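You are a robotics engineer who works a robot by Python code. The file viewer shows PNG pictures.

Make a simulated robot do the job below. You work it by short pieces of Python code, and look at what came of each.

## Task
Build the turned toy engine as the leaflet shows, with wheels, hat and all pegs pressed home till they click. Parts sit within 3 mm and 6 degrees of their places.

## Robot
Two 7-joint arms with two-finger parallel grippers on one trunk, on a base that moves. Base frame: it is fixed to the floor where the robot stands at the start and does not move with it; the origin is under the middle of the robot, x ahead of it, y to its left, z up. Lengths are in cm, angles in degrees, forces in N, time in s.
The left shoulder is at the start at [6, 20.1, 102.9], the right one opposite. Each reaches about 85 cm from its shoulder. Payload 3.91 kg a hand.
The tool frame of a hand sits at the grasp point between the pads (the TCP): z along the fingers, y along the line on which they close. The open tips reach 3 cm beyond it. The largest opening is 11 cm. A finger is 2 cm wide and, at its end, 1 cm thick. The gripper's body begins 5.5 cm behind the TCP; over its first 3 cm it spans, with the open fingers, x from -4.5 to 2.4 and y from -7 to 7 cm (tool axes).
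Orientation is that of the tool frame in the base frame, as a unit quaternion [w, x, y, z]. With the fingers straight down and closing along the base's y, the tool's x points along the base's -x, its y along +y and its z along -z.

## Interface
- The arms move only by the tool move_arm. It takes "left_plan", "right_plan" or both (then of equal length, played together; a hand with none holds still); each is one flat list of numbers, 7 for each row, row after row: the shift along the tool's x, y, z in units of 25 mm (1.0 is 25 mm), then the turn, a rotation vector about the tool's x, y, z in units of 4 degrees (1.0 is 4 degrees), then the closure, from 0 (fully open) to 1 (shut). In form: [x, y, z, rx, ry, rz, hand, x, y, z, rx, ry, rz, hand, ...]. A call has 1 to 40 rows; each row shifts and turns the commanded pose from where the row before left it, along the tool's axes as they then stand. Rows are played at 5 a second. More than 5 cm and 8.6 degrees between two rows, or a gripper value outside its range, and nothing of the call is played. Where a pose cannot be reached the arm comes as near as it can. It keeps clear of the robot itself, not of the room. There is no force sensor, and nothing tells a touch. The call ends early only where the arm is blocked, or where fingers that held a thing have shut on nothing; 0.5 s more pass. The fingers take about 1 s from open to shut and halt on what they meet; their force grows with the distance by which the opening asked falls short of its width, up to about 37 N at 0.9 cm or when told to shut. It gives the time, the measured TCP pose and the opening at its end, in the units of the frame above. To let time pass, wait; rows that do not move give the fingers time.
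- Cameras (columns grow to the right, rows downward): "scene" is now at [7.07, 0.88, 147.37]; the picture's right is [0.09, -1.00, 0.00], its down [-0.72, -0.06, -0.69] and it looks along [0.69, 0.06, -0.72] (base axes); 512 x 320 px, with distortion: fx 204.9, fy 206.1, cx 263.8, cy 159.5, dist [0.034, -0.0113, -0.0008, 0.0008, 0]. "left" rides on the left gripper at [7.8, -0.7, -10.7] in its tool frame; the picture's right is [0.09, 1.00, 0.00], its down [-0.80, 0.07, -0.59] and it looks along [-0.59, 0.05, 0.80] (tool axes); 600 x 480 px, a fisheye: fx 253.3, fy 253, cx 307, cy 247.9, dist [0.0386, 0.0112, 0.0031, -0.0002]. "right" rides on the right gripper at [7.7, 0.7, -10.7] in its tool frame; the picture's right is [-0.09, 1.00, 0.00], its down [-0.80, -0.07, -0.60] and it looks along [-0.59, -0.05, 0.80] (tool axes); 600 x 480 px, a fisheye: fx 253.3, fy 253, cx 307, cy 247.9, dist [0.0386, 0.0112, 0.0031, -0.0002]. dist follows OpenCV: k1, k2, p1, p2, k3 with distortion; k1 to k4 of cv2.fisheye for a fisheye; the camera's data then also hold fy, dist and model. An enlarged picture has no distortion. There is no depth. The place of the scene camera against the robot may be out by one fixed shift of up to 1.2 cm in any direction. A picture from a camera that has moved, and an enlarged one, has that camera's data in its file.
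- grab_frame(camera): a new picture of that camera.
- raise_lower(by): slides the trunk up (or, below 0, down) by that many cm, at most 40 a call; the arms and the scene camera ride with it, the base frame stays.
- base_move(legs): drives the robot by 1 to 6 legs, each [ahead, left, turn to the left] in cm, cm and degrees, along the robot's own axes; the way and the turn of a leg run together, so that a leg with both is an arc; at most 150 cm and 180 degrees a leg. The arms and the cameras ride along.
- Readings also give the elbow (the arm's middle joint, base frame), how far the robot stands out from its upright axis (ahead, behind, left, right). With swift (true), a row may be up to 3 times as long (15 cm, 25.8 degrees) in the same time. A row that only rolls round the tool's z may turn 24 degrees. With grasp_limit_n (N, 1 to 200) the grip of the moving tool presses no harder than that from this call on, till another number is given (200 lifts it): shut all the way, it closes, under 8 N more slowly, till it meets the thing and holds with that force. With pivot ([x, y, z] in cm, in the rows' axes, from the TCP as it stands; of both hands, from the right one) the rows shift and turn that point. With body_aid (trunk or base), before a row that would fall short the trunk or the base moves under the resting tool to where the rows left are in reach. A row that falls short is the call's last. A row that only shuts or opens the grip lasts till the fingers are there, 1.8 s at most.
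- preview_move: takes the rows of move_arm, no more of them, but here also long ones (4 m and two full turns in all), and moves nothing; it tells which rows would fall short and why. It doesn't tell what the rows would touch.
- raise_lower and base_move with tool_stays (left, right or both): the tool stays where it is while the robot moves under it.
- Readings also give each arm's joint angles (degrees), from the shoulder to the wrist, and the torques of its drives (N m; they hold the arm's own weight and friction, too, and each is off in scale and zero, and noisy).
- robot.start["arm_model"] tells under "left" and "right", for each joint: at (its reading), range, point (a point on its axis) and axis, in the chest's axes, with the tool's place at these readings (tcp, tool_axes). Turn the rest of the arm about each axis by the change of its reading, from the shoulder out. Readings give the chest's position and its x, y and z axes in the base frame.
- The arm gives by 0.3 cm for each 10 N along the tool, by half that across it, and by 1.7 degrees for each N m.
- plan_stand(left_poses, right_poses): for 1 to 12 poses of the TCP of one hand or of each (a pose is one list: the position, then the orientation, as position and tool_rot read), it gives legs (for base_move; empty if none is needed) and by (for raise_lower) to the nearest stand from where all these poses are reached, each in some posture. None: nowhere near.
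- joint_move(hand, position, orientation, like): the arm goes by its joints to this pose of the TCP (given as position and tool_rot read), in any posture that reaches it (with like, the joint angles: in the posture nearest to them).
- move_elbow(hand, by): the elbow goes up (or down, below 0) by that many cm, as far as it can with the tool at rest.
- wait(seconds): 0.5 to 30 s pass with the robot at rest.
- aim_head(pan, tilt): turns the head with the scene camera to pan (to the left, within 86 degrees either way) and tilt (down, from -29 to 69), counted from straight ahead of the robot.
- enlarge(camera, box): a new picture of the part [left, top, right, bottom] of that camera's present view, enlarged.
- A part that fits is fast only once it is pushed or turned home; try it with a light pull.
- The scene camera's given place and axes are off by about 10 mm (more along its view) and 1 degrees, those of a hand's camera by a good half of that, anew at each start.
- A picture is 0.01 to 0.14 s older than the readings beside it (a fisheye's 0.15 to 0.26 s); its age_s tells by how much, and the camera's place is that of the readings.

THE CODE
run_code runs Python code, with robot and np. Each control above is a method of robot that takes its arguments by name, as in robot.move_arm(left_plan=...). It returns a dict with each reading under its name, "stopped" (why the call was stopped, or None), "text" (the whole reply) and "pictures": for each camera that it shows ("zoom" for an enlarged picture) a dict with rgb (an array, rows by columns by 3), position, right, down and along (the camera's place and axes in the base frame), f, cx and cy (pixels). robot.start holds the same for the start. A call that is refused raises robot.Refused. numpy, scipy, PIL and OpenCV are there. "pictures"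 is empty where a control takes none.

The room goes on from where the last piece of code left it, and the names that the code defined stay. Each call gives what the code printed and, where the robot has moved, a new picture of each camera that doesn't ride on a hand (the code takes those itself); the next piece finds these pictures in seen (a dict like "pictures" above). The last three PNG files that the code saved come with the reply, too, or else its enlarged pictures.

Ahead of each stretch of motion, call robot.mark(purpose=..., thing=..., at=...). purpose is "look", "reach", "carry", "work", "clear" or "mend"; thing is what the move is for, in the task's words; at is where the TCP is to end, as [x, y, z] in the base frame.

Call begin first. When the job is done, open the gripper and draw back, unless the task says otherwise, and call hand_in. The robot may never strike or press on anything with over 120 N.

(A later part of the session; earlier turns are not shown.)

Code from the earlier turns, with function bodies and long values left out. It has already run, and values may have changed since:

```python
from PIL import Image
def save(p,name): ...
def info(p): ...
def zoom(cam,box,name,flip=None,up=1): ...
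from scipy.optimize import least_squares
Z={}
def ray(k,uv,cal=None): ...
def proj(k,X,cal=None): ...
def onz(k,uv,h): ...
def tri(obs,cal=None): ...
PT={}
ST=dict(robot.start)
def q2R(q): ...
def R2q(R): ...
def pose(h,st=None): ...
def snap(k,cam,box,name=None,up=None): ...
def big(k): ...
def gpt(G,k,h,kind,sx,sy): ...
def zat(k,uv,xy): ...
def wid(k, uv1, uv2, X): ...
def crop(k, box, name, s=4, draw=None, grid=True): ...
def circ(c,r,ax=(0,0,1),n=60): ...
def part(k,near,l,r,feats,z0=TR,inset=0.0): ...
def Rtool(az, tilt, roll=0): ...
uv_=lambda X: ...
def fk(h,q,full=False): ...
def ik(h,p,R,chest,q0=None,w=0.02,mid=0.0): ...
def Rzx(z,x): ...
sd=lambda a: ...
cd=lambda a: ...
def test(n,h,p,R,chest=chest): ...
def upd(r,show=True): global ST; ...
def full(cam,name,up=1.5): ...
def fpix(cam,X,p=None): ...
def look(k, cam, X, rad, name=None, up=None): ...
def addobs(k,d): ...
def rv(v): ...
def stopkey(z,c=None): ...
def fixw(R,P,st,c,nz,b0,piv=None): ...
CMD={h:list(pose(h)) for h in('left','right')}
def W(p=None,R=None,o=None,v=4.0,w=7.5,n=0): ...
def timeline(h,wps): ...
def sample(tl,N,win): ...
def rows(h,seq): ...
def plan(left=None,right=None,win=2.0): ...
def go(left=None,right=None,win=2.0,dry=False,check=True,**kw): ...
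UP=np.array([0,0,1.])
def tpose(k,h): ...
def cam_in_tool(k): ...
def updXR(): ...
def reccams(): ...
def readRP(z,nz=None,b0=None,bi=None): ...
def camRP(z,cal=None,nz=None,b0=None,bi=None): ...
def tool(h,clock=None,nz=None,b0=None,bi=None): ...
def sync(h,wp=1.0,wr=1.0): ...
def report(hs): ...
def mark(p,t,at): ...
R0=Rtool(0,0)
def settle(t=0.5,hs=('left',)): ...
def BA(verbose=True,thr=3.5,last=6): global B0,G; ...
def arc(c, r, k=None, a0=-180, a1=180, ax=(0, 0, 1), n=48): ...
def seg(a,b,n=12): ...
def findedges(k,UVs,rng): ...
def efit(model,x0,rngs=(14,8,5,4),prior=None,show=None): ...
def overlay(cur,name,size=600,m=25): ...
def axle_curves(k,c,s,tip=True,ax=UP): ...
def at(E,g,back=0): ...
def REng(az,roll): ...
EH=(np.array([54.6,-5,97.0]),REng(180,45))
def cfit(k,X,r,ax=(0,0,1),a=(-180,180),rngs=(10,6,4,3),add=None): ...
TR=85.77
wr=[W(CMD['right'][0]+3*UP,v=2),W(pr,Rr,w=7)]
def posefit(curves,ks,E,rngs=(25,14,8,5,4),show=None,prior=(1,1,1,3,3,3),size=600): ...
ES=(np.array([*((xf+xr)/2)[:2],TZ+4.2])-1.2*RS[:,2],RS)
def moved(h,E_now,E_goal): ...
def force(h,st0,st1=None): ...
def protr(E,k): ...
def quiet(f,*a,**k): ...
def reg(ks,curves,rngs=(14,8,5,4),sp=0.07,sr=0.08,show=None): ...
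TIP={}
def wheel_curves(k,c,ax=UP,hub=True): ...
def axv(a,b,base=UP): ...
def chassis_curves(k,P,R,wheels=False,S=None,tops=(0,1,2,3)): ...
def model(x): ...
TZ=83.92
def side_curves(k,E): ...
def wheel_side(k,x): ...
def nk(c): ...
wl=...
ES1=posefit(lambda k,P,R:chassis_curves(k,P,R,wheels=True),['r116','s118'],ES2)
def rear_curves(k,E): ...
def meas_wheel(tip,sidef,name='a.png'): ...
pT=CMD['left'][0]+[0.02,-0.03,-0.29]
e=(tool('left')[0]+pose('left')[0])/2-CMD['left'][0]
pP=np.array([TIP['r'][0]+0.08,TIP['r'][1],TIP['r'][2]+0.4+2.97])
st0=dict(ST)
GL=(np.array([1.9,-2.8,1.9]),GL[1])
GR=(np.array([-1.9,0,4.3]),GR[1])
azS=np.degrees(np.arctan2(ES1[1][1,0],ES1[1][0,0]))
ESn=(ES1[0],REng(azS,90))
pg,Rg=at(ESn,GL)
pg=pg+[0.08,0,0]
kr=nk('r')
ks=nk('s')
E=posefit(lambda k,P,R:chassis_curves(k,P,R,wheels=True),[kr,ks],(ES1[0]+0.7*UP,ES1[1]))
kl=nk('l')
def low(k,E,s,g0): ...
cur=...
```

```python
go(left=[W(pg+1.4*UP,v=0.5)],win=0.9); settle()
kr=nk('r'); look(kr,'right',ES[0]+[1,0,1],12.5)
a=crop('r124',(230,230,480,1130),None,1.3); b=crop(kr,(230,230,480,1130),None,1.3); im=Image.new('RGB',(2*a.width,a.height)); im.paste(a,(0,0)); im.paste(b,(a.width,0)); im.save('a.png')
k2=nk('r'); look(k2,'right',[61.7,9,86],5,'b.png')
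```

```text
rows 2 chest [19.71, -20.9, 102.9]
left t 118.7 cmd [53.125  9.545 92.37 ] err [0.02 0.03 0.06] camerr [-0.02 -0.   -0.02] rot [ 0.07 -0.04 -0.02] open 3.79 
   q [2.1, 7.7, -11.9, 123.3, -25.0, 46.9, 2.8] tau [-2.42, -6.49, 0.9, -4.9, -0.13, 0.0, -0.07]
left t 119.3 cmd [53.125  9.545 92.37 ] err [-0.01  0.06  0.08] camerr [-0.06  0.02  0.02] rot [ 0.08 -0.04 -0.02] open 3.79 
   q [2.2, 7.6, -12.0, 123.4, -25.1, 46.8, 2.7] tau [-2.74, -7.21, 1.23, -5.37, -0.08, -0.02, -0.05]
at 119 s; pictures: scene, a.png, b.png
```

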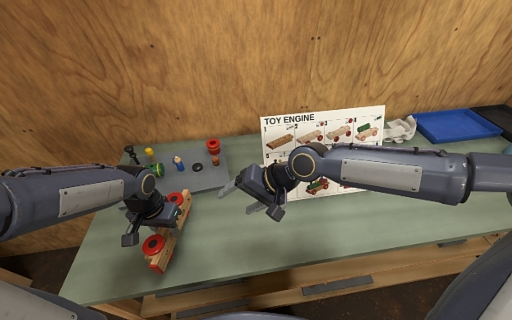

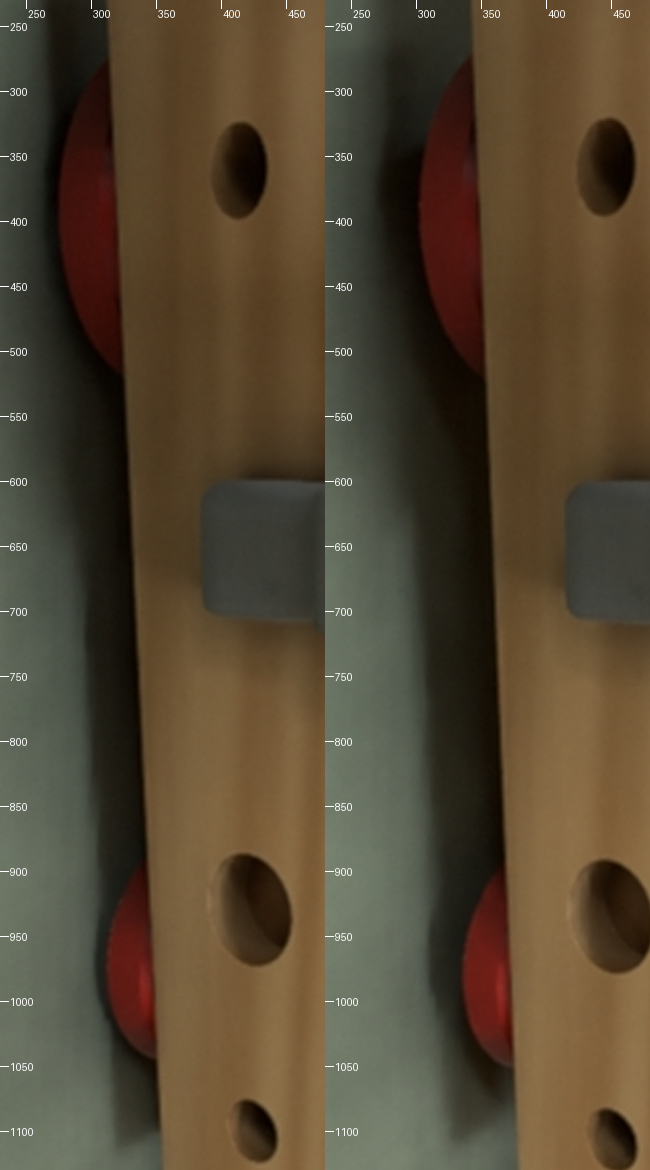

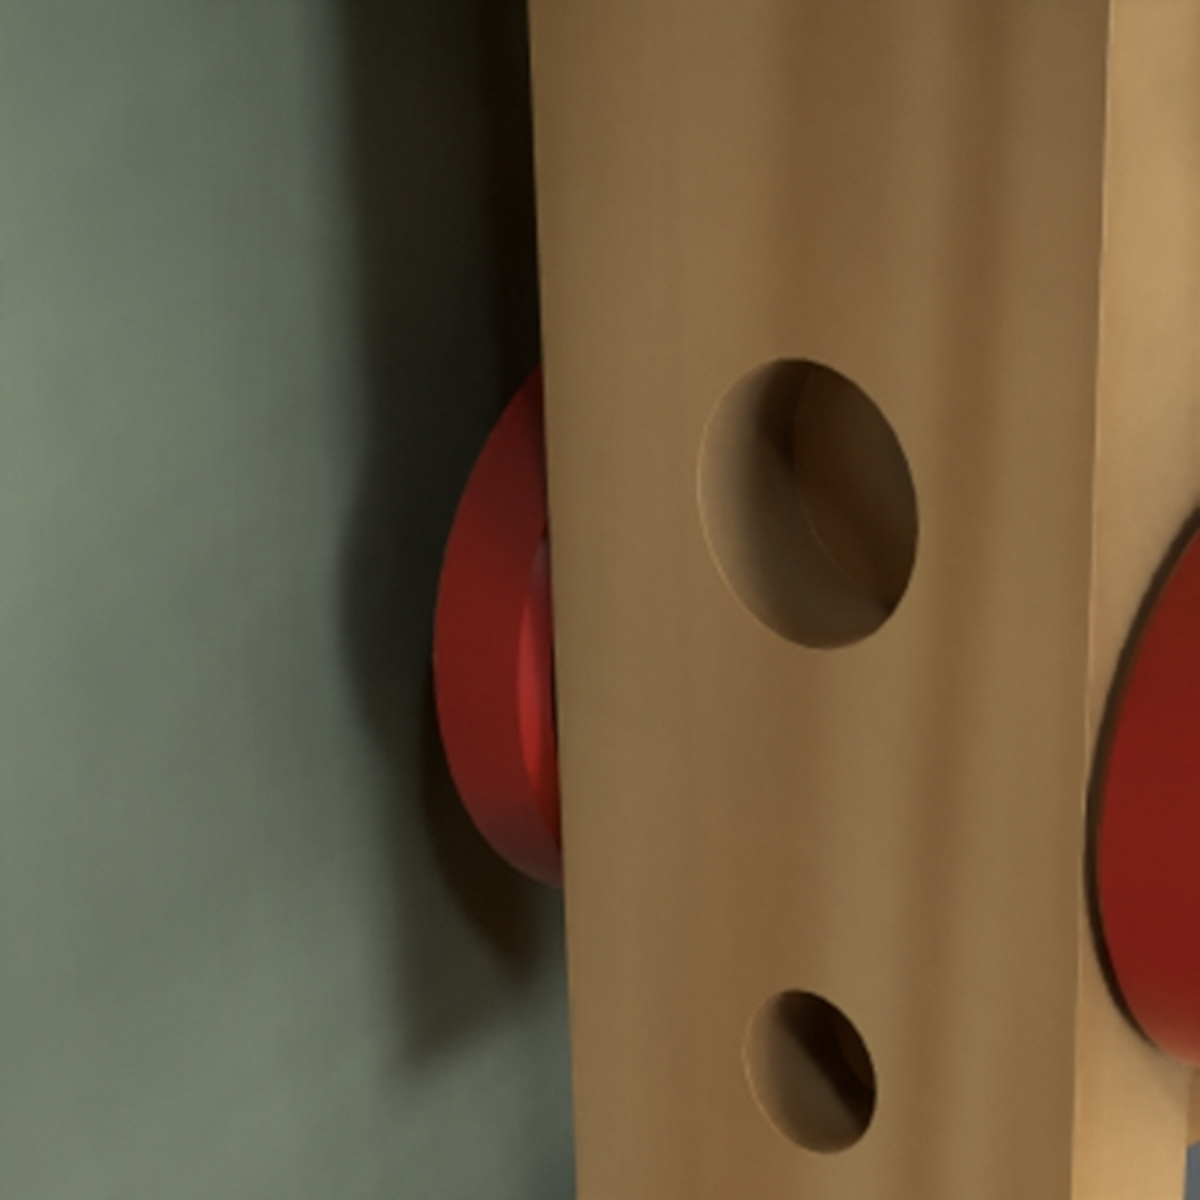

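```python
cw=lambda k,P,R:chassis_curves(k,P,R,wheels=True)
ph,Rh=at(EH,GL)
mark('carry','chassis',ph)
go(left=[W(CMD['left'][0]+2*UP,v=2),W(ph,Rh,v=3,w=6.5)]); settle()
kr,ks=nk('r'),nk('s'); look(kr,'right',EH[0]+2*UP,9,'a.png'); look(ks,'scene',EH[0]+2*UP,13,'b.png')
E1=posefit(cw,[kr,ks],EH)
ED=(np.array([55,-6,TZ+1.4]),REng(102,0))
phi=22; zt=np.array([cd(phi),0,-sd(phi)]); xt=np.array([sd(phi),0,cd(phi)])
GH=(np.array([-6.8,0,1.2])-(2.85+3)*zt+0.4*xt,Rzx(zt,xt)); print(GH[0],at(ED,GH)[0])
test('R rear','right',*at(ED,GH))
```

```text
rows 10 chest [19.7, -20.92, 102.9]
left t 121.6 cmd [ 52.7    -4.364 100.323] err [-0.07  0.12  0.06] camerr [-0.06  0.13 -0.05] rot [ 0.15  0.05 -0.  ] open 3.79 
   q [5.3, 4.4, -8.4, 122.4, 28.1, 62.5, -28.8] tau [-3.05, -7.44, 1.89, -5.5, 1.12, 0.75, -0.03]
left t 122.2 cmd [ 52.7    -4.364 100.323] err [-0.07  0.13  0.1 ] camerr [-0.06  0.14 -0.02] rot [ 0.25  0.04 -0.03] open 3.79 
   q [5.2, 4.3, -8.4, 122.3, 28.0, 62.5, -28.6] tau [-2.58, -6.86, 1.42, -5.36, 1.06, 0.66, -0.08]
fit [ 0.002  0.069 -0.071 -0.353 -0.261 -0.189] sd [0.004 0.007 0.009 0.147 0.051 0.036] n 393 / 522 med 0.51 inl 0.87
[-12.074   0.      3.762] [ 57.51  -17.81   89.082]
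R rear                 [ 15.  53.  23. 111.  46.  42.  41.] err 0.00 marg 41 [ 51. -55. 120.]
at 122 s; pictures: scene, a.png, b.png
```

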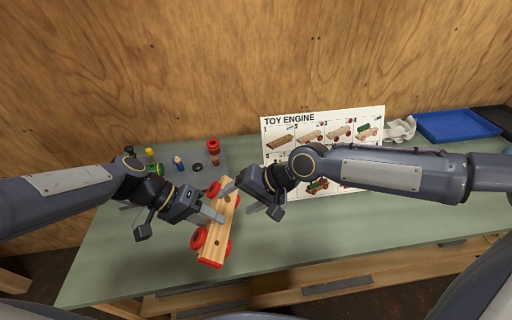

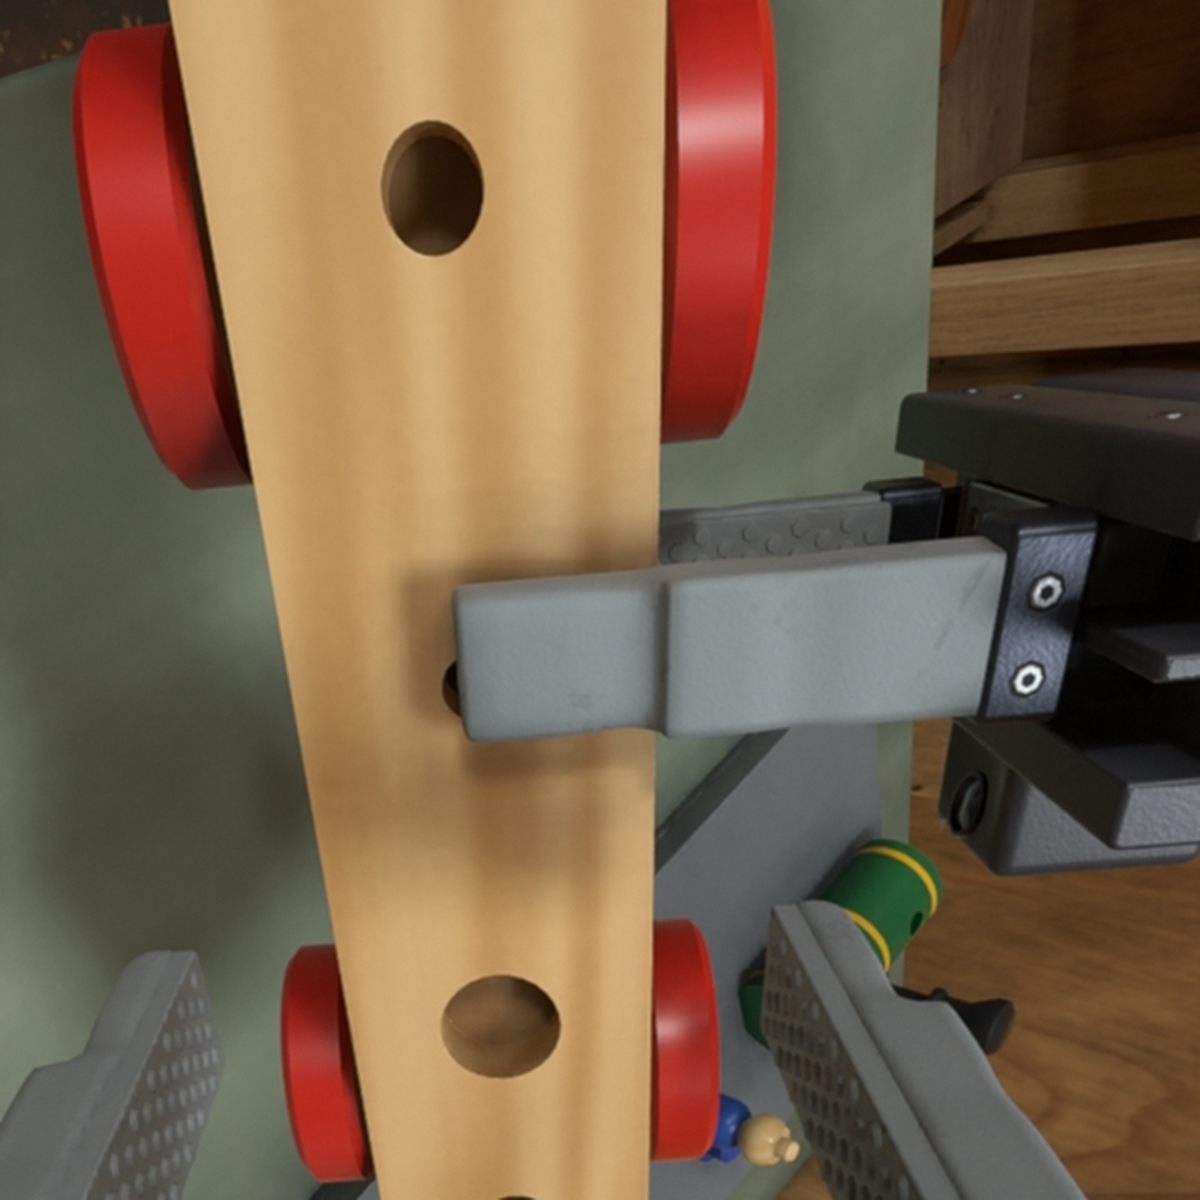

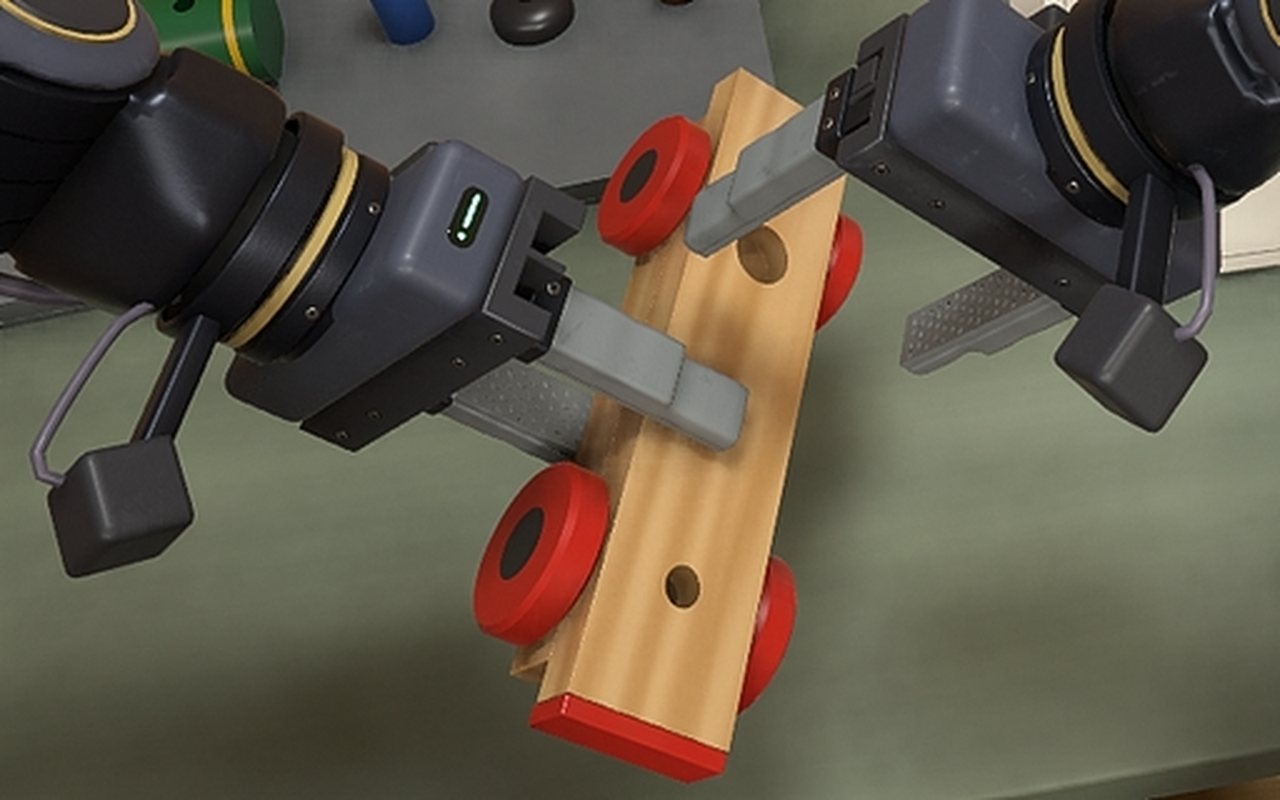

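```python
pr,Rr=at((E1[0],EH[1]),GR)
mark('reach','chassis',pr)
go(right=[W(pr,Rr,v=2)])
go(right=[W(o=0)],win=0.9)
mark('clear','chassis',at(EH,GL,6)[0])
go(left=[W(o=6.5)],win=0.9)
# boiler model: frame at the underside, x to the front, origin below the dome hole + 2.9
BS=dict(R=2.5,c=2.2,xb=-5.6,xf=5.6,b1=-4.5,b2=0.0,b3=4.5,bw=0.2)
def boiler_curves(k,P,R,S=None,bands=(0,1,2),holes=(0,1),sil=True):
    S=S or BS; C=(camRP(Z[k])[1]-P)@R; T=lambda X:P+np.array(X,float)@R.T; out=[]; r=S['R']; c=S['c']
    D=np.hypot(C[1],C[2]-c); a0=np.arctan2(C[1],C[2]-c); da=np.arccos(min(0.99,r/D))
    ring=lambda x,t,rr=r:T(np.stack([np.full_like(t,x),rr*np.sin(t),c+rr*np.cos(t)],1))
    t=np.linspace(max(a0-da*0.9,-2.5),min(a0+da*0.9,2.5),16)
    for i,b in enumerate(('b1','b2','b3')):
        if i in bands: out+=[ring(S[b]-S['bw'],t,r+0.02),ring(S[b]+S['bw'],t,r+0.02)]
    for x,sg in((S['xb'],-1),(S['xf'],1)): out.append(ring(x,np.linspace(-2.5,2.5,36) if (C[0]-x)*sg>1 else t))
    if sil:
        for a in(a0-da,a0+da):
            if abs(a)<2.5: out.append(T(seg([S['xb']+0.2,r*np.sin(a),c+r*np.cos(a)],[S['xf']-0.2,r*np.sin(a),c+r*np.cos(a)],24)))
    if abs(a0)<da-0.15:
        u=np.linspace(0,2*np.pi,36)
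        for i,(x,rr) in enumerate(((2.9,0.645),(-2.9,0.49))):
            if i in holes: out.append(T(np.stack([x+rr*np.cos(u),rr*np.sin(u),c+np.sqrt(r*r-(rr*np.sin(u))**2)],1)))
    Rc,Pc=camRP(Z[k])
    return [(k,X) for X in out if ((X-Pc)@Rc[:,2]).min()>0.5]
d=PT['b_h1']-PT['b_h2']; azB=np.degrees(np.arctan2(d[1],d[0])); PB=(PT['b_h1']+PT['b_h2'])/2; print(azB,PB,np.linalg.norm(d)); PB[2]=TR
EB=(PB,REng(azB,0))
for n,uv in {'xb':(680,410),'b1':(633,420),'b2':(424,455),'b3':(216,490),'xf':(178,500)}.items(): print(n,(onz('s13',uv,TR+4.65)-PB)@EB[1])
overlay(sum([boiler_curves(k,*EB) for k in('s13','l13b','l8')],[]),'a.png')
```

```text
rows 6 chest [19.71, -20.9, 102.9]
right t 123.7 cmd [56.502 -7.971 99.969] err [-0.18 -0.1   0.  ] camerr [-0.07 -0.07  0.06] rot [-0.08  0.13 -0.04] open 8.01 
   q [0.3, 41.9, 47.7, 108.8, -21.4, 26.4, 52.8] tau [-4.54, -11.36, 4.47, -3.87, 0.23, -0.73, 0.08]
rows 1 chest [19.71, -20.9, 102.9]
right t 125.0 cmd [56.502 -7.971 99.969] err [-0.24  0.02 -0.05] camerr [-0.13 -0.01 -0.05] rot [0.14 0.18 0.03] open 5.61 
   q [0.6, 41.8, 47.9, 108.9, -21.2, 26.2, 52.6] tau [-3.16, -11.33, 3.41, -3.53, 0.0, -0.46, 0.08]
rows 1 chest [19.7, -20.9, 102.9]
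left t 125.8 cmd [ 52.7    -4.364 100.323] err [-0.16  0.19  0.05] camerr [-0.23  0.08  0.11] rot [ 0.25  0.21 -0.1 ] open 6.52 
   q [5.2, 4.3, -8.3, 122.2, 27.9, 62.6, -28.3] tau [-2.32, -5.42, 1.35, -4.57, 0.64, 0.34, -0.08]
109.67135716447055 [76.021 28.327 90.614] 5.789544745710988
xb [-5.945  0.406  4.65 ]
b1 [-4.836  0.459  4.65 ]
b2 [0.052 0.351 4.65 ]
b3 [4.811 0.251 4.65 ]
xf [5.647 0.361 4.65 ]
at 126 s; pictures: scene, a.png
```

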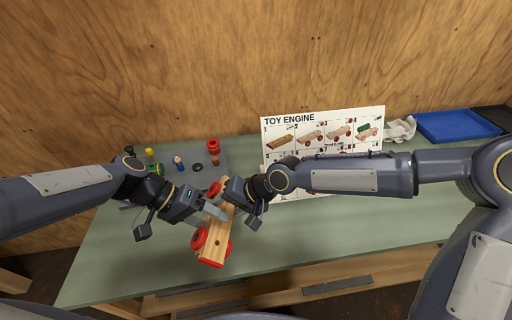

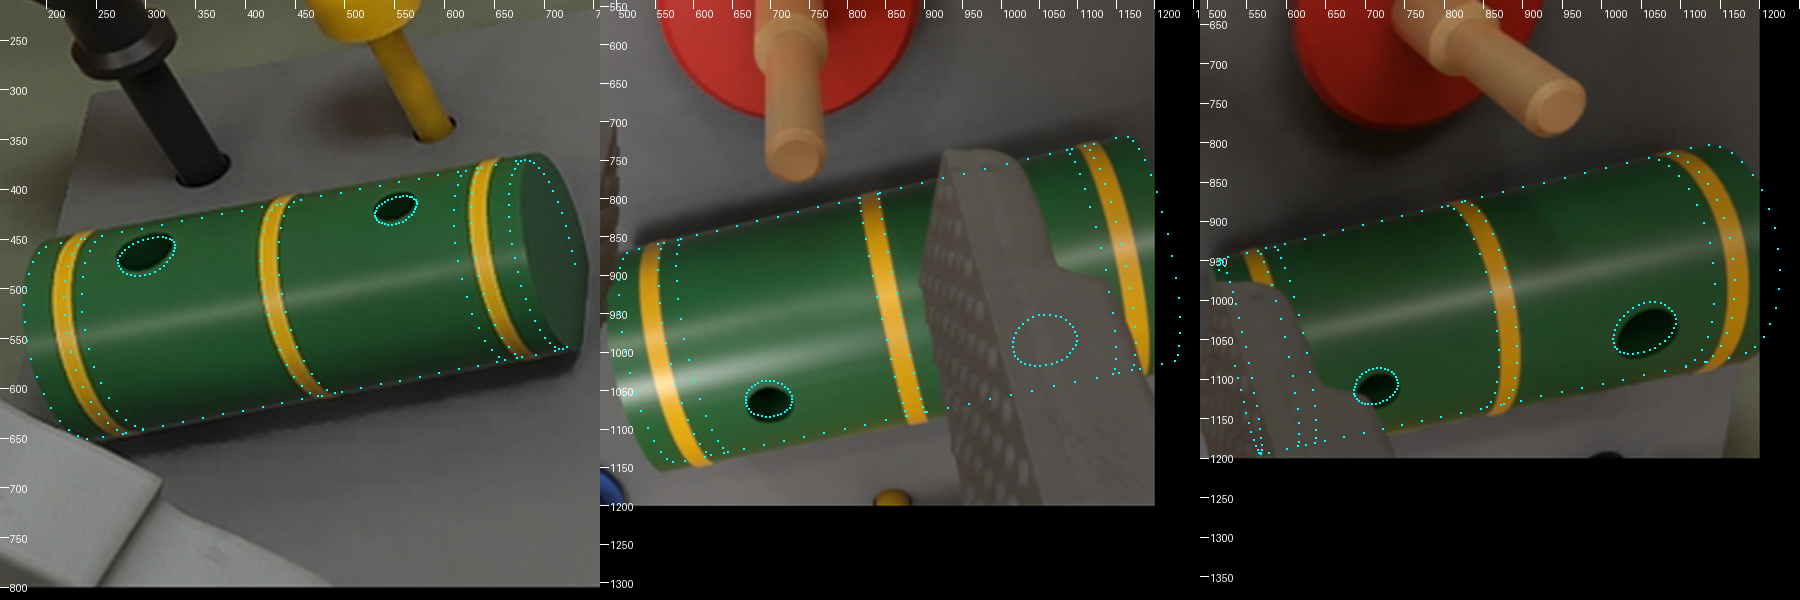

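```python
BS.update(R=2.58,c=2.27,xb=-6.0,xf=5.7,b1=-4.87,b2=0,b3=4.78); bk=list(BS)
def model(x):
    S=dict(zip(bk,x[3:])); return sum([boiler_curves(k,PB+[x[0],x[1],0],REng(azB+x[2],0),S) for k in('s13','l13b','l8','l5','s1','l119')],[])
x=efit(model,[0,0,0]+[BS[a] for a in bk],rngs=(8,6,4,4)); BS=dict(zip(bk,x[3:])); EB=(PB+[x[0],x[1],0],REng(azB+x[2],0)); print(BS)
overlay(sum([boiler_curves(k,*EB) for k in('s13','l13b','l8')],[]),'a.png')
print('dome',onz('s13',(590,340),TR),'chimney',onz('s13',(357,381),TR))
GB=(np.array([0,0,4.0]),Rzx([0,0,-1],[1,0,0]))
pb,Rb=at(EB,GB); pd_,Rd=at(ED,GR)
wl=[W(at(EH,GL,6)[0],v=2.5),W(pb+9*UP+[-4,-5,0],Rb,7.2),W(pb+7*UP,v=3),W(pb+4.5*UP,v=1.5)]
wr=[W(n=3.5),W(pd_+3*UP,Rd,w=7.5),W(pd_+0.7*UP,v=1.5),W(pd_,v=0.5)]
go(left=wl,right=wr,dry=True)
mark('carry','chassis',pd_)
go(left=wl,right=wr); settle(hs=('left','right'))
kl,ks=nk('l'),nk('s'); look(kl,'left',EB[0]+3*UP+EB[1]@[0,-2,0],9,'b.png'); look(ks,'scene',ED[0]+2*UP,12,'c.png'); print(kl,ks)
EB1=posefit(boiler_curves,[kl],EB,prior=(0.3,0.3,0.01,0.01,0.01,1))
```

```text
Traceback (most recent call last):
  File "code70", line 5, in <module>
    x=efit(model,[0,0,0]+[BS[a] for a in bk],rngs=(8,6,4,4)); BS=dict(zip(bk,x[3:])); EB=(PB+[x[0],x[1],0],REng(azB+x[2],0)); print(BS)
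  File "code34", line 32, in efit
    s=least_squares(f,x,loss='cauchy',f_scale=max(1.0,rng/4)); x=s.x
  File "code34", line 29, in f
    r=[(((proj(k,X)-e[0])*e[1]).sum(1))[e[2]] for (k,X),e in zip(model(x),E)]
          ~~~~~~~~~^~~~~
ValueError: operands could not be broadcast together with shapes (16,2) (36,2)
at 126 s; pictures: none, as the robot has not moved
```

```python
def efit(model,x0,rngs=(14,8,5,4),prior=None,show=None):
    x=np.array(x0,float); x0=x.copy()
    for rng in rngs:
        E=[findedges(k,proj(k,X),rng) for k,X in model(x)]; shp=[len(e[2]) for e in E]; nr=sum(e[2].sum() for e in E)
        def f(x,pr=True):
            M=model(x)
            if [len(X) for k,X in M]!=shp: r=[np.full(nr,30.)]
            else: r=[(((proj(k,X)-e[0])*e[1]).sum(1))[e[2]] for (k,X),e in zip(M,E)]
            if prior is not None and pr: r.append((x-x0)/prior)
            return np.concatenate(r)
        xs=x.copy(); s=least_squares(lambda d:f(xs+d),np.zeros(len(x)),loss='cauchy',f_scale=max(1.0,rng/4)); x=xs+s.x
    r=f(x,False); sdv=np.sqrt(np.diag(np.linalg.pinv(s.jac.T@s.jac)))
    print('fit',x,'sd',sdv,'n',len(r),'/',sum(shp),'med %.2f inl %.2f'%(np.median(abs(r)),np.mean(abs(r)<2)))
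    if show: overlay(model(x),show)
    return x
x=efit(model,[0,0,0]+[BS[a] for a in bk],rngs=(8,6,4,4)); BS=dict(zip(bk,x[3:])); EB=(PB+[x[0],x[1],0],REng(azB+x[2],0)); print(BS)
overlay(sum([boiler_curves(k,*EB) for k in('s13','l13b','l8')],[]),'a.png')
print('dome',onz('s13',(590,340),TR),'chimney',onz('s13',(357,381),TR))
GB=(np.array([0,0,4.0]),Rzx([0,0,-1],[1,0,0]))
pb,Rb=at(EB,GB); pd_,Rd=at(ED,GR)
wl=[W(at(EH,GL,6)[0],v=2.5),W(pb+9*UP+[-4,-5,0],Rb,7.2),W(pb+7*UP,v=3),W(pb+4.5*UP,v=1.5)]
wr=[W(n=3.5),W(pd_+3*UP,Rd,w=7.5),W(pd_+0.7*UP,v=1.5),W(pd_,v=0.5)]
go(left=wl,right=wr,dry=True)
```

```text
fit [ 0.057  0.027 -0.202  2.614  2.203 -5.903  5.598 -4.906 -0.006  4.704  0.215] sd [0.003 0.005 0.034 0.002 0.004 0.005 0.007 0.005 0.005 0.005 0.001] n 1061 / 1520 med 0.52 inl 0.89
{'R': np.float64(2.6138499754003663), 'c': np.float64(2.2028407667100507), 'xb': np.float64(-5.902576824727353), 'xf': np.float64(5.598208464573685), 'b1': np.float64(-4.906476776704708), 'b2': np.float64(-0.005515620865725582), 'b3': np.float64(4.7037349054291155), 'bw': np.float64(0.21546383453756268)}
dome [84.08  29.706 85.77 ] chimney [82.066 35.369 85.77 ]
rows 21 every row is in reach
at 126 s; pictures: scene, a.png
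```

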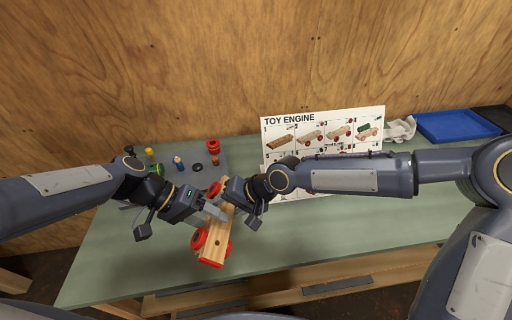

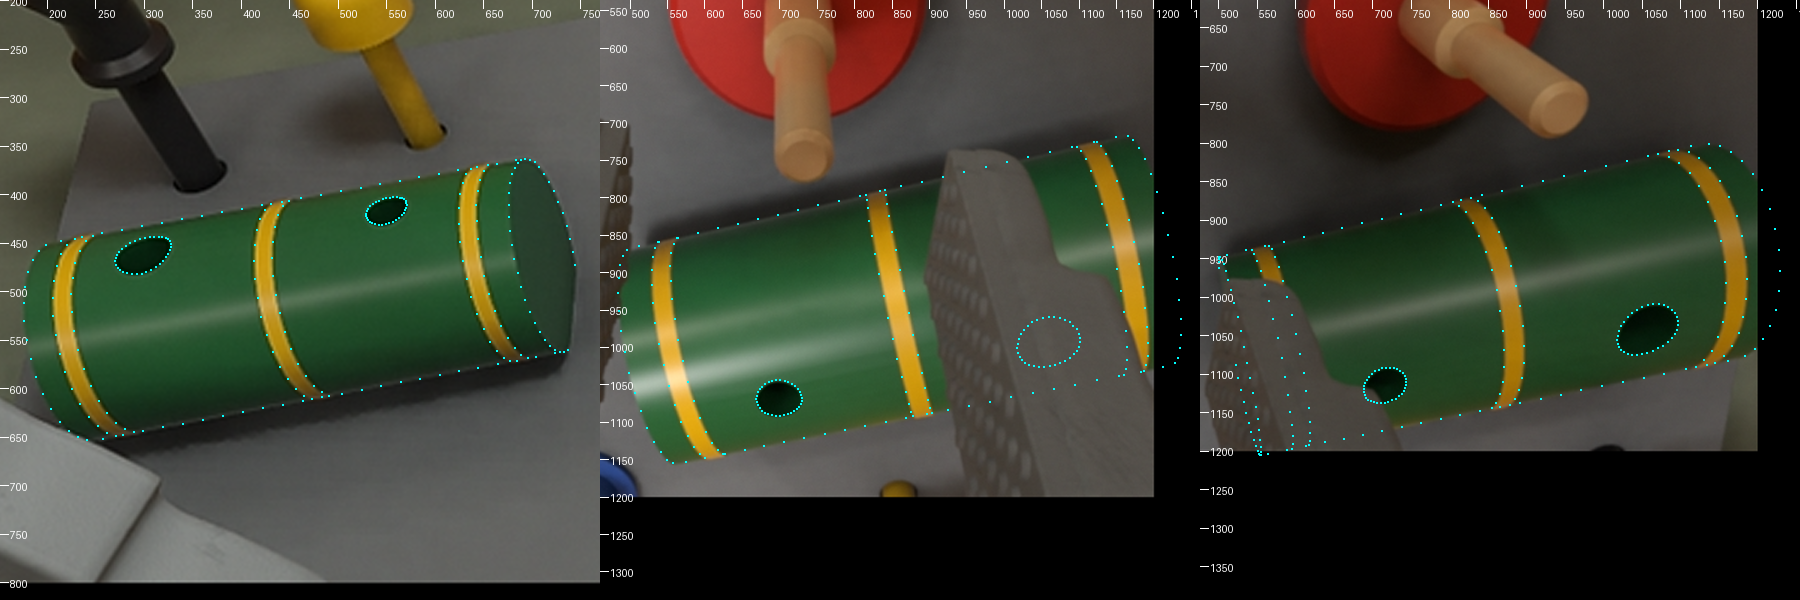

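```python
BS.update(R=2.605,c=2.2,xb=-5.9,xf=5.6,b1=-4.9,b2=0,b3=4.7,bw=0.21)
mark('carry','chassis',pd_)
go(left=wl,right=wr); settle(hs=('left','right'))
kl,ks,kr=nk('l'),nk('s'),nk('r'); look(kl,'left',EB[0]+3*UP+EB[1]@[0,-2,0],9,'a.png'); look(ks,'scene',ED[0]+2*UP,12,'b.png'); look(kr,'right',ED[0]+ED[1]@[2,0,3],8,'c.png'); print(kl,ks,kr)
EB1=posefit(boiler_curves,[kl],EB,prior=(0.3,0.3,0.01,0.01,0.01,1))
E=posefit(cw,[kr,ks],ED)
```

```text
rows 21 chest [19.67, -20.86, 102.86]
left t 131.1 cmd [76.078 28.355 94.27 ] err [-0.37  0.08 -0.08] camerr [-0.27  0.02 -0.08] rot [ 0.19 -0.05  0.03] open 7.1 
   q [21.6, 45.3, -8.2, 49.4, -12.5, 76.3, -95.3] tau [-6.09, -17.32, 0.32, -6.57, -0.06, 0.08, -0.02]
right t 131.1 cmd [55.395 -7.858 89.62 ] err [-0.17  0.07  0.08] camerr [-0.19  0.    0.08] rot [0.   0.   0.25] open 5.61 
   q [-48.5, 52.0, 0.7, 92.2, -17.2, 52.3, 138.9] tau [-3.8, -13.85, 1.44, -4.35, -0.11, 0.14, 0.05]
left t 131.6 cmd [76.078 28.355 94.27 ] err [-0.3   0.02 -0.02] camerr [-0.28 -0.06 -0.02] rot [ 0.23 -0.09 -0.05] open 7.1 
   q [21.6, 45.3, -8.2, 49.3, -12.5, 76.4, -95.3] tau [-5.63, -17.09, 0.28, -6.03, -0.06, -0.03, -0.04]
right t 131.6 cmd [55.395 -7.858 89.62 ] err [-0.17  0.07  0.08] camerr [-0.19 -0.    0.08] rot [-0.    0.01  0.24] open 5.61 
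   q [-48.5, 52.0, 0.7, 92.2, -17.2, 52.3, 138.9] tau [-3.87, -13.82, 1.38, -4.14, -0.13, 0.12, 0.04]
l131 s132 r133
fit [-0.087 -0.155  0.035  0.001  0.    -0.047] sd [0.004 0.003 0.008 0.01  0.01  0.042] n 268 / 268 med 0.96 inl 0.91
fit [-0.15  -0.089  0.095  0.09  -0.501  0.171] sd [0.008 0.005 0.006 0.068 0.133 0.027] n 429 / 522 med 0.53 inl 0.92
at 132 s; pictures: scene, a.png, b.png, c.png
```

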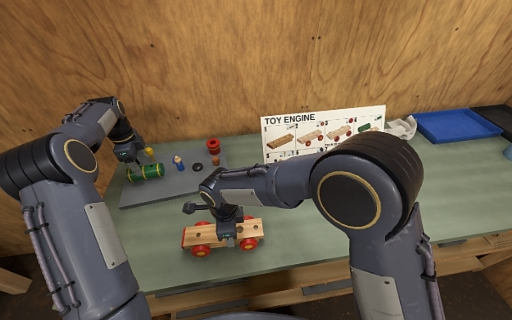

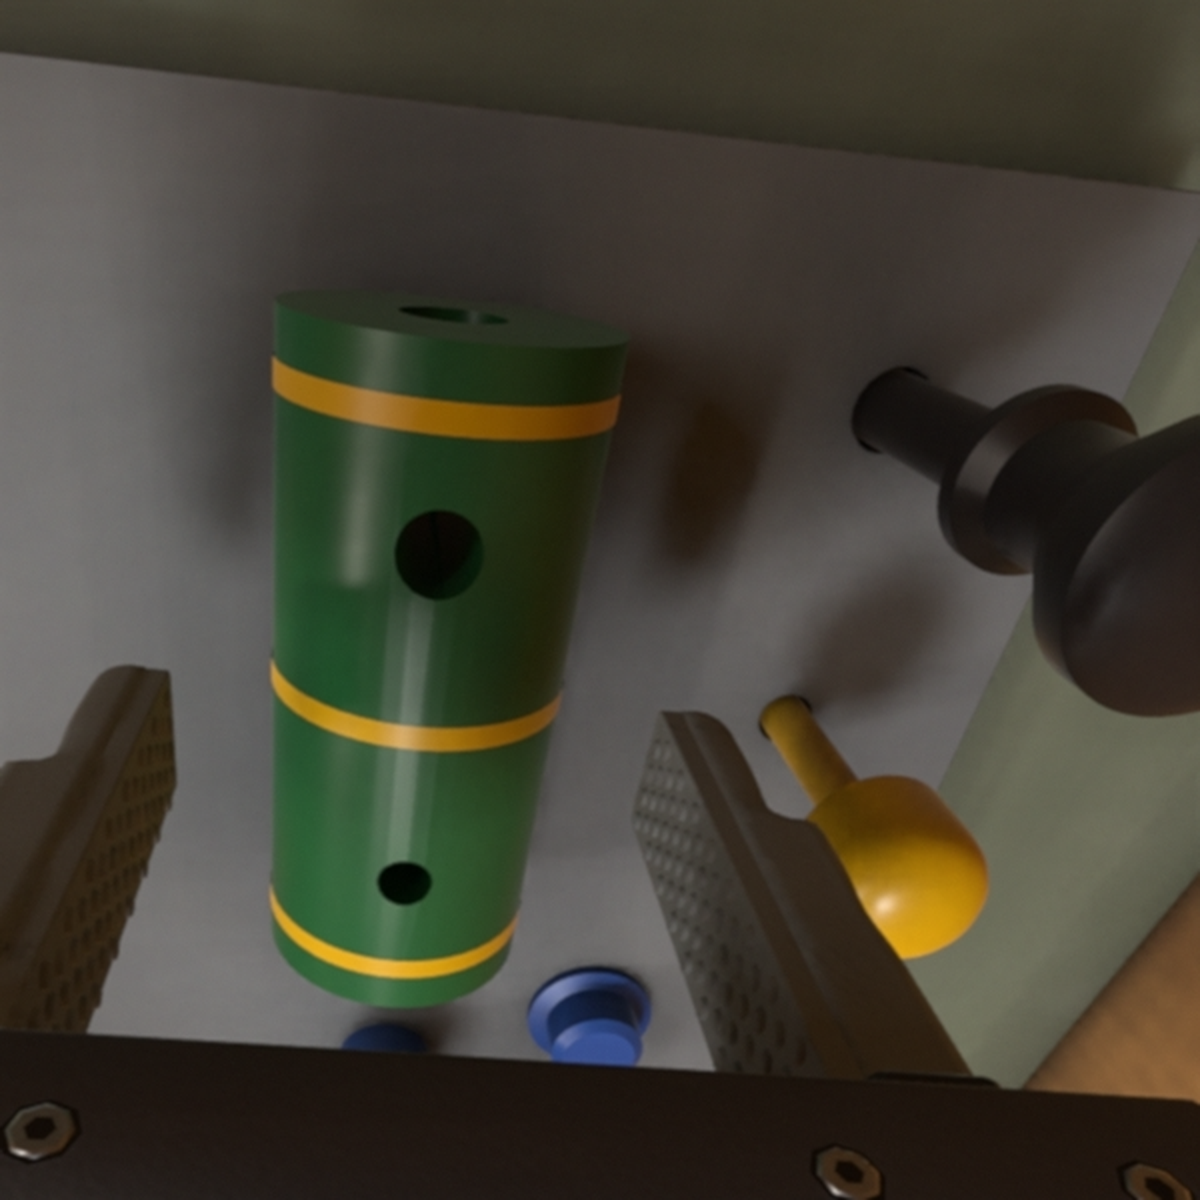

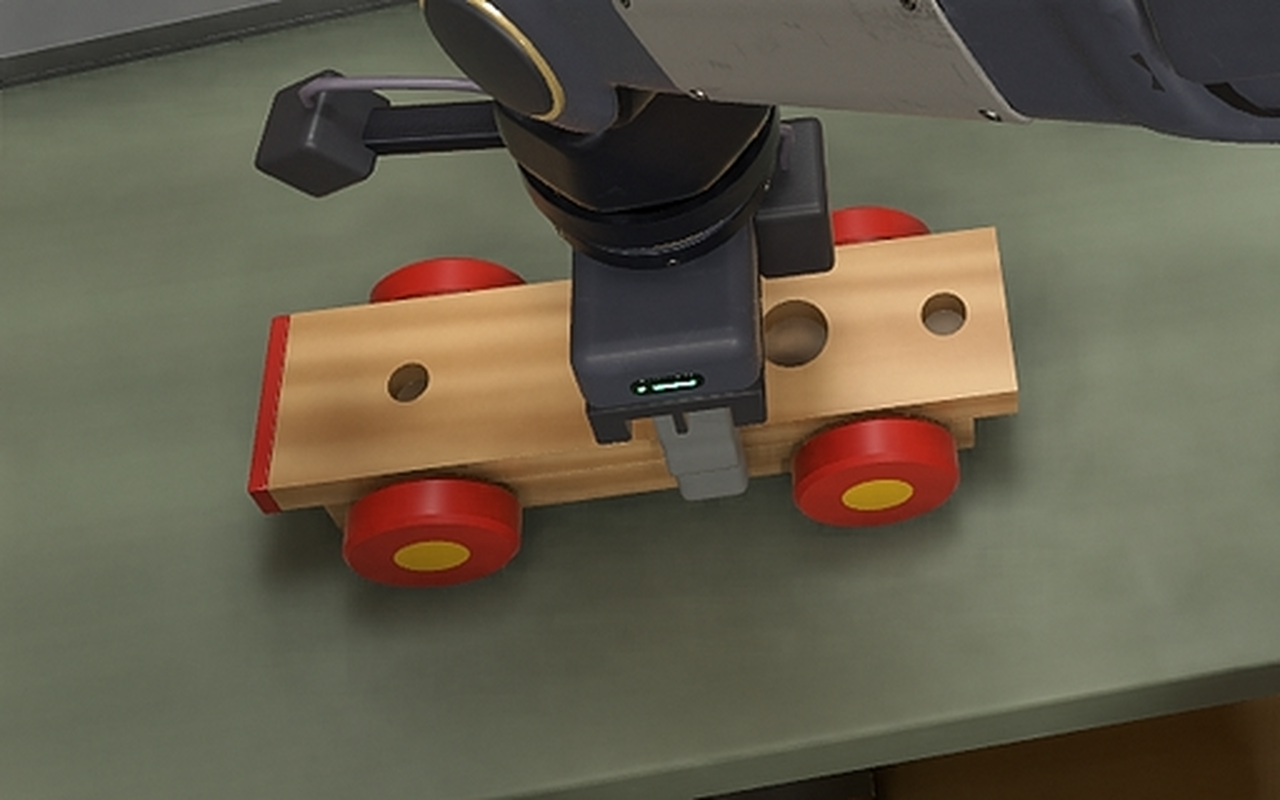

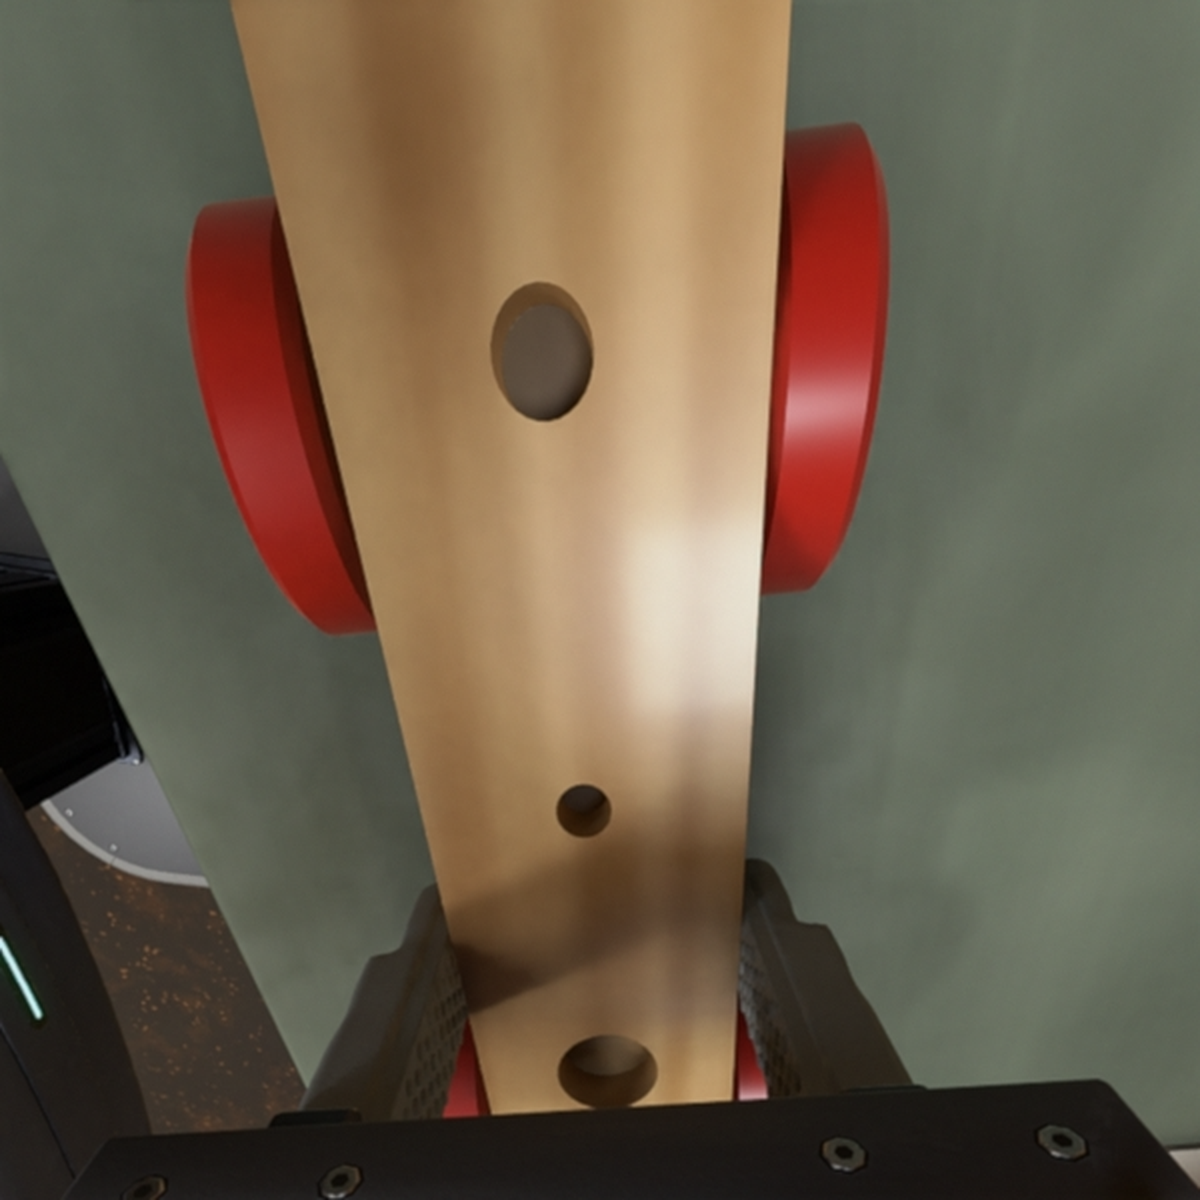

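```python
go(right=[W(pd_-0.15*UP,n=1)],win=0.9)
ED=(np.array([E[0][0],E[0][1],TZ+1.38]),REng(102.15,0))
mark('clear','chassis',pd_+3.5*UP)
go(right=[W(o=7.6)],win=0.9)
def tipg(s,z,t):
    zt=np.array([sd(t),0,-cd(t)]); return (np.array([s,0,z])-3*zt,Rzx(zt,[1,0,0]))
wr=[W(at(ED,tipg(-1.9,4.9,0))[0],v=1.8),W(*at(ED,tipg(-7,6.0,38))),W(*at(ED,GH,3.0)),W(at(ED,GH,0.8)[0],v=1.2)]
pb=pb+[0.05,-0.08,0]
wl=[W(pb,v=0.6),W(n=6)]
go(left=wl,right=wr,dry=True)
mark('reach','rear end of the chassis',at(ED,GH)[0])
go(left=wl,right=wr); settle(hs=('left','right'))
ks,kr=nk('s'),nk('r'); look(ks,'scene',ED[0]+2*UP,13,'a.png'); look(kr,'right',ED[0]+ED[1]@[-3,0,3],8,'b.png'); print(ks,kr)
E=posefit(cw,[kr,ks],ED,show='c.png')
```

```text
rows 2 chest [19.66, -20.87, 102.87]
right t 132.2 cmd [55.395 -7.858 89.47 ] err [-0.16  0.09  0.22] camerr [-0.18  0.02  0.23] rot [0.04 0.   0.3 ] open 5.61 
   q [-48.5, 52.0, 0.7, 92.2, -17.2, 52.2, 138.9] tau [-3.41, -13.49, 1.37, -3.78, -0.02, 0.19, 0.04]
rows 1 chest [19.67, -20.86, 102.86]
right t 132.9 cmd [55.395 -7.858 89.47 ] err [-0.15  0.06  0.01] camerr [-0.13  0.09 -0.03] rot [-0.38  0.09  0.27] open 7.6 
   q [-48.6, 52.4, 0.5, 91.9, -17.2, 52.6, 139.0] tau [-4.31, -13.45, 1.31, -4.62, -0.07, 0.09, 0.09]
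rows 16 every row is in reach
rows 16 chest [19.74, -21.04, 102.96]
left t 136.7 cmd [76.128 28.275 89.77 ] err [-0.15 -0.01  0.02] camerr [-0.14 -0.22  0.11] rot [ 0.25 -0.1  -0.01] open 7.1 
   q [22.8, 48.1, -8.1, 52.2, -12.5, 70.6, -94.9] tau [-5.76, -17.19, 0.26, -6.19, -0.07, -0.01, 0.0]
right t 136.7 cmd [ 57.547 -18.618  89.362] err [ 0.04 -0.16  0.27] camerr [-0.05 -0.16  0.16] rot [-0.4   0.02  0.05] open 7.6 
   q [31.1, 59.5, 44.1, 111.7, 16.5, 34.0, 65.3] tau [-5.14, -13.1, 5.51, -0.2, 0.57, 0.41, 0.06]
left t 137.2 cmd [76.128 28.275 89.77 ] err [-0.15 -0.    0.01] camerr [-0.14 -0.22  0.1 ] rot [ 0.25 -0.09 -0.01] open 7.1 
   q [22.8, 48.1, -8.1, 52.2, -12.5, 70.6, -94.9] tau [-5.63, -17.32, 0.3, -5.95, -0.06, 0.01, -0.07]
right t 137.2 cmd [ 57.547 -18.618  89.362] err [ 0.04 -0.15  0.28] camerr [-0.06 -0.16  0.18] rot [-0.41  0.01  0.07] open 7.6 
   q [31.0, 59.5, 44.1, 111.7, 16.5, 34.0, 65.3] tau [-4.76, -12.8, 5.32, -0.43, 0.52, 0.47, 0.03]
s134 r135
fit [-0.007  0.249  0.023  0.262 -0.332  0.03 ] sd [0.007 0.006 0.004 0.031 0.109 0.018] n 522 / 522 med 0.49 inl 0.96
at 137 s; pictures: scene, a.png, b.png, c.png
```

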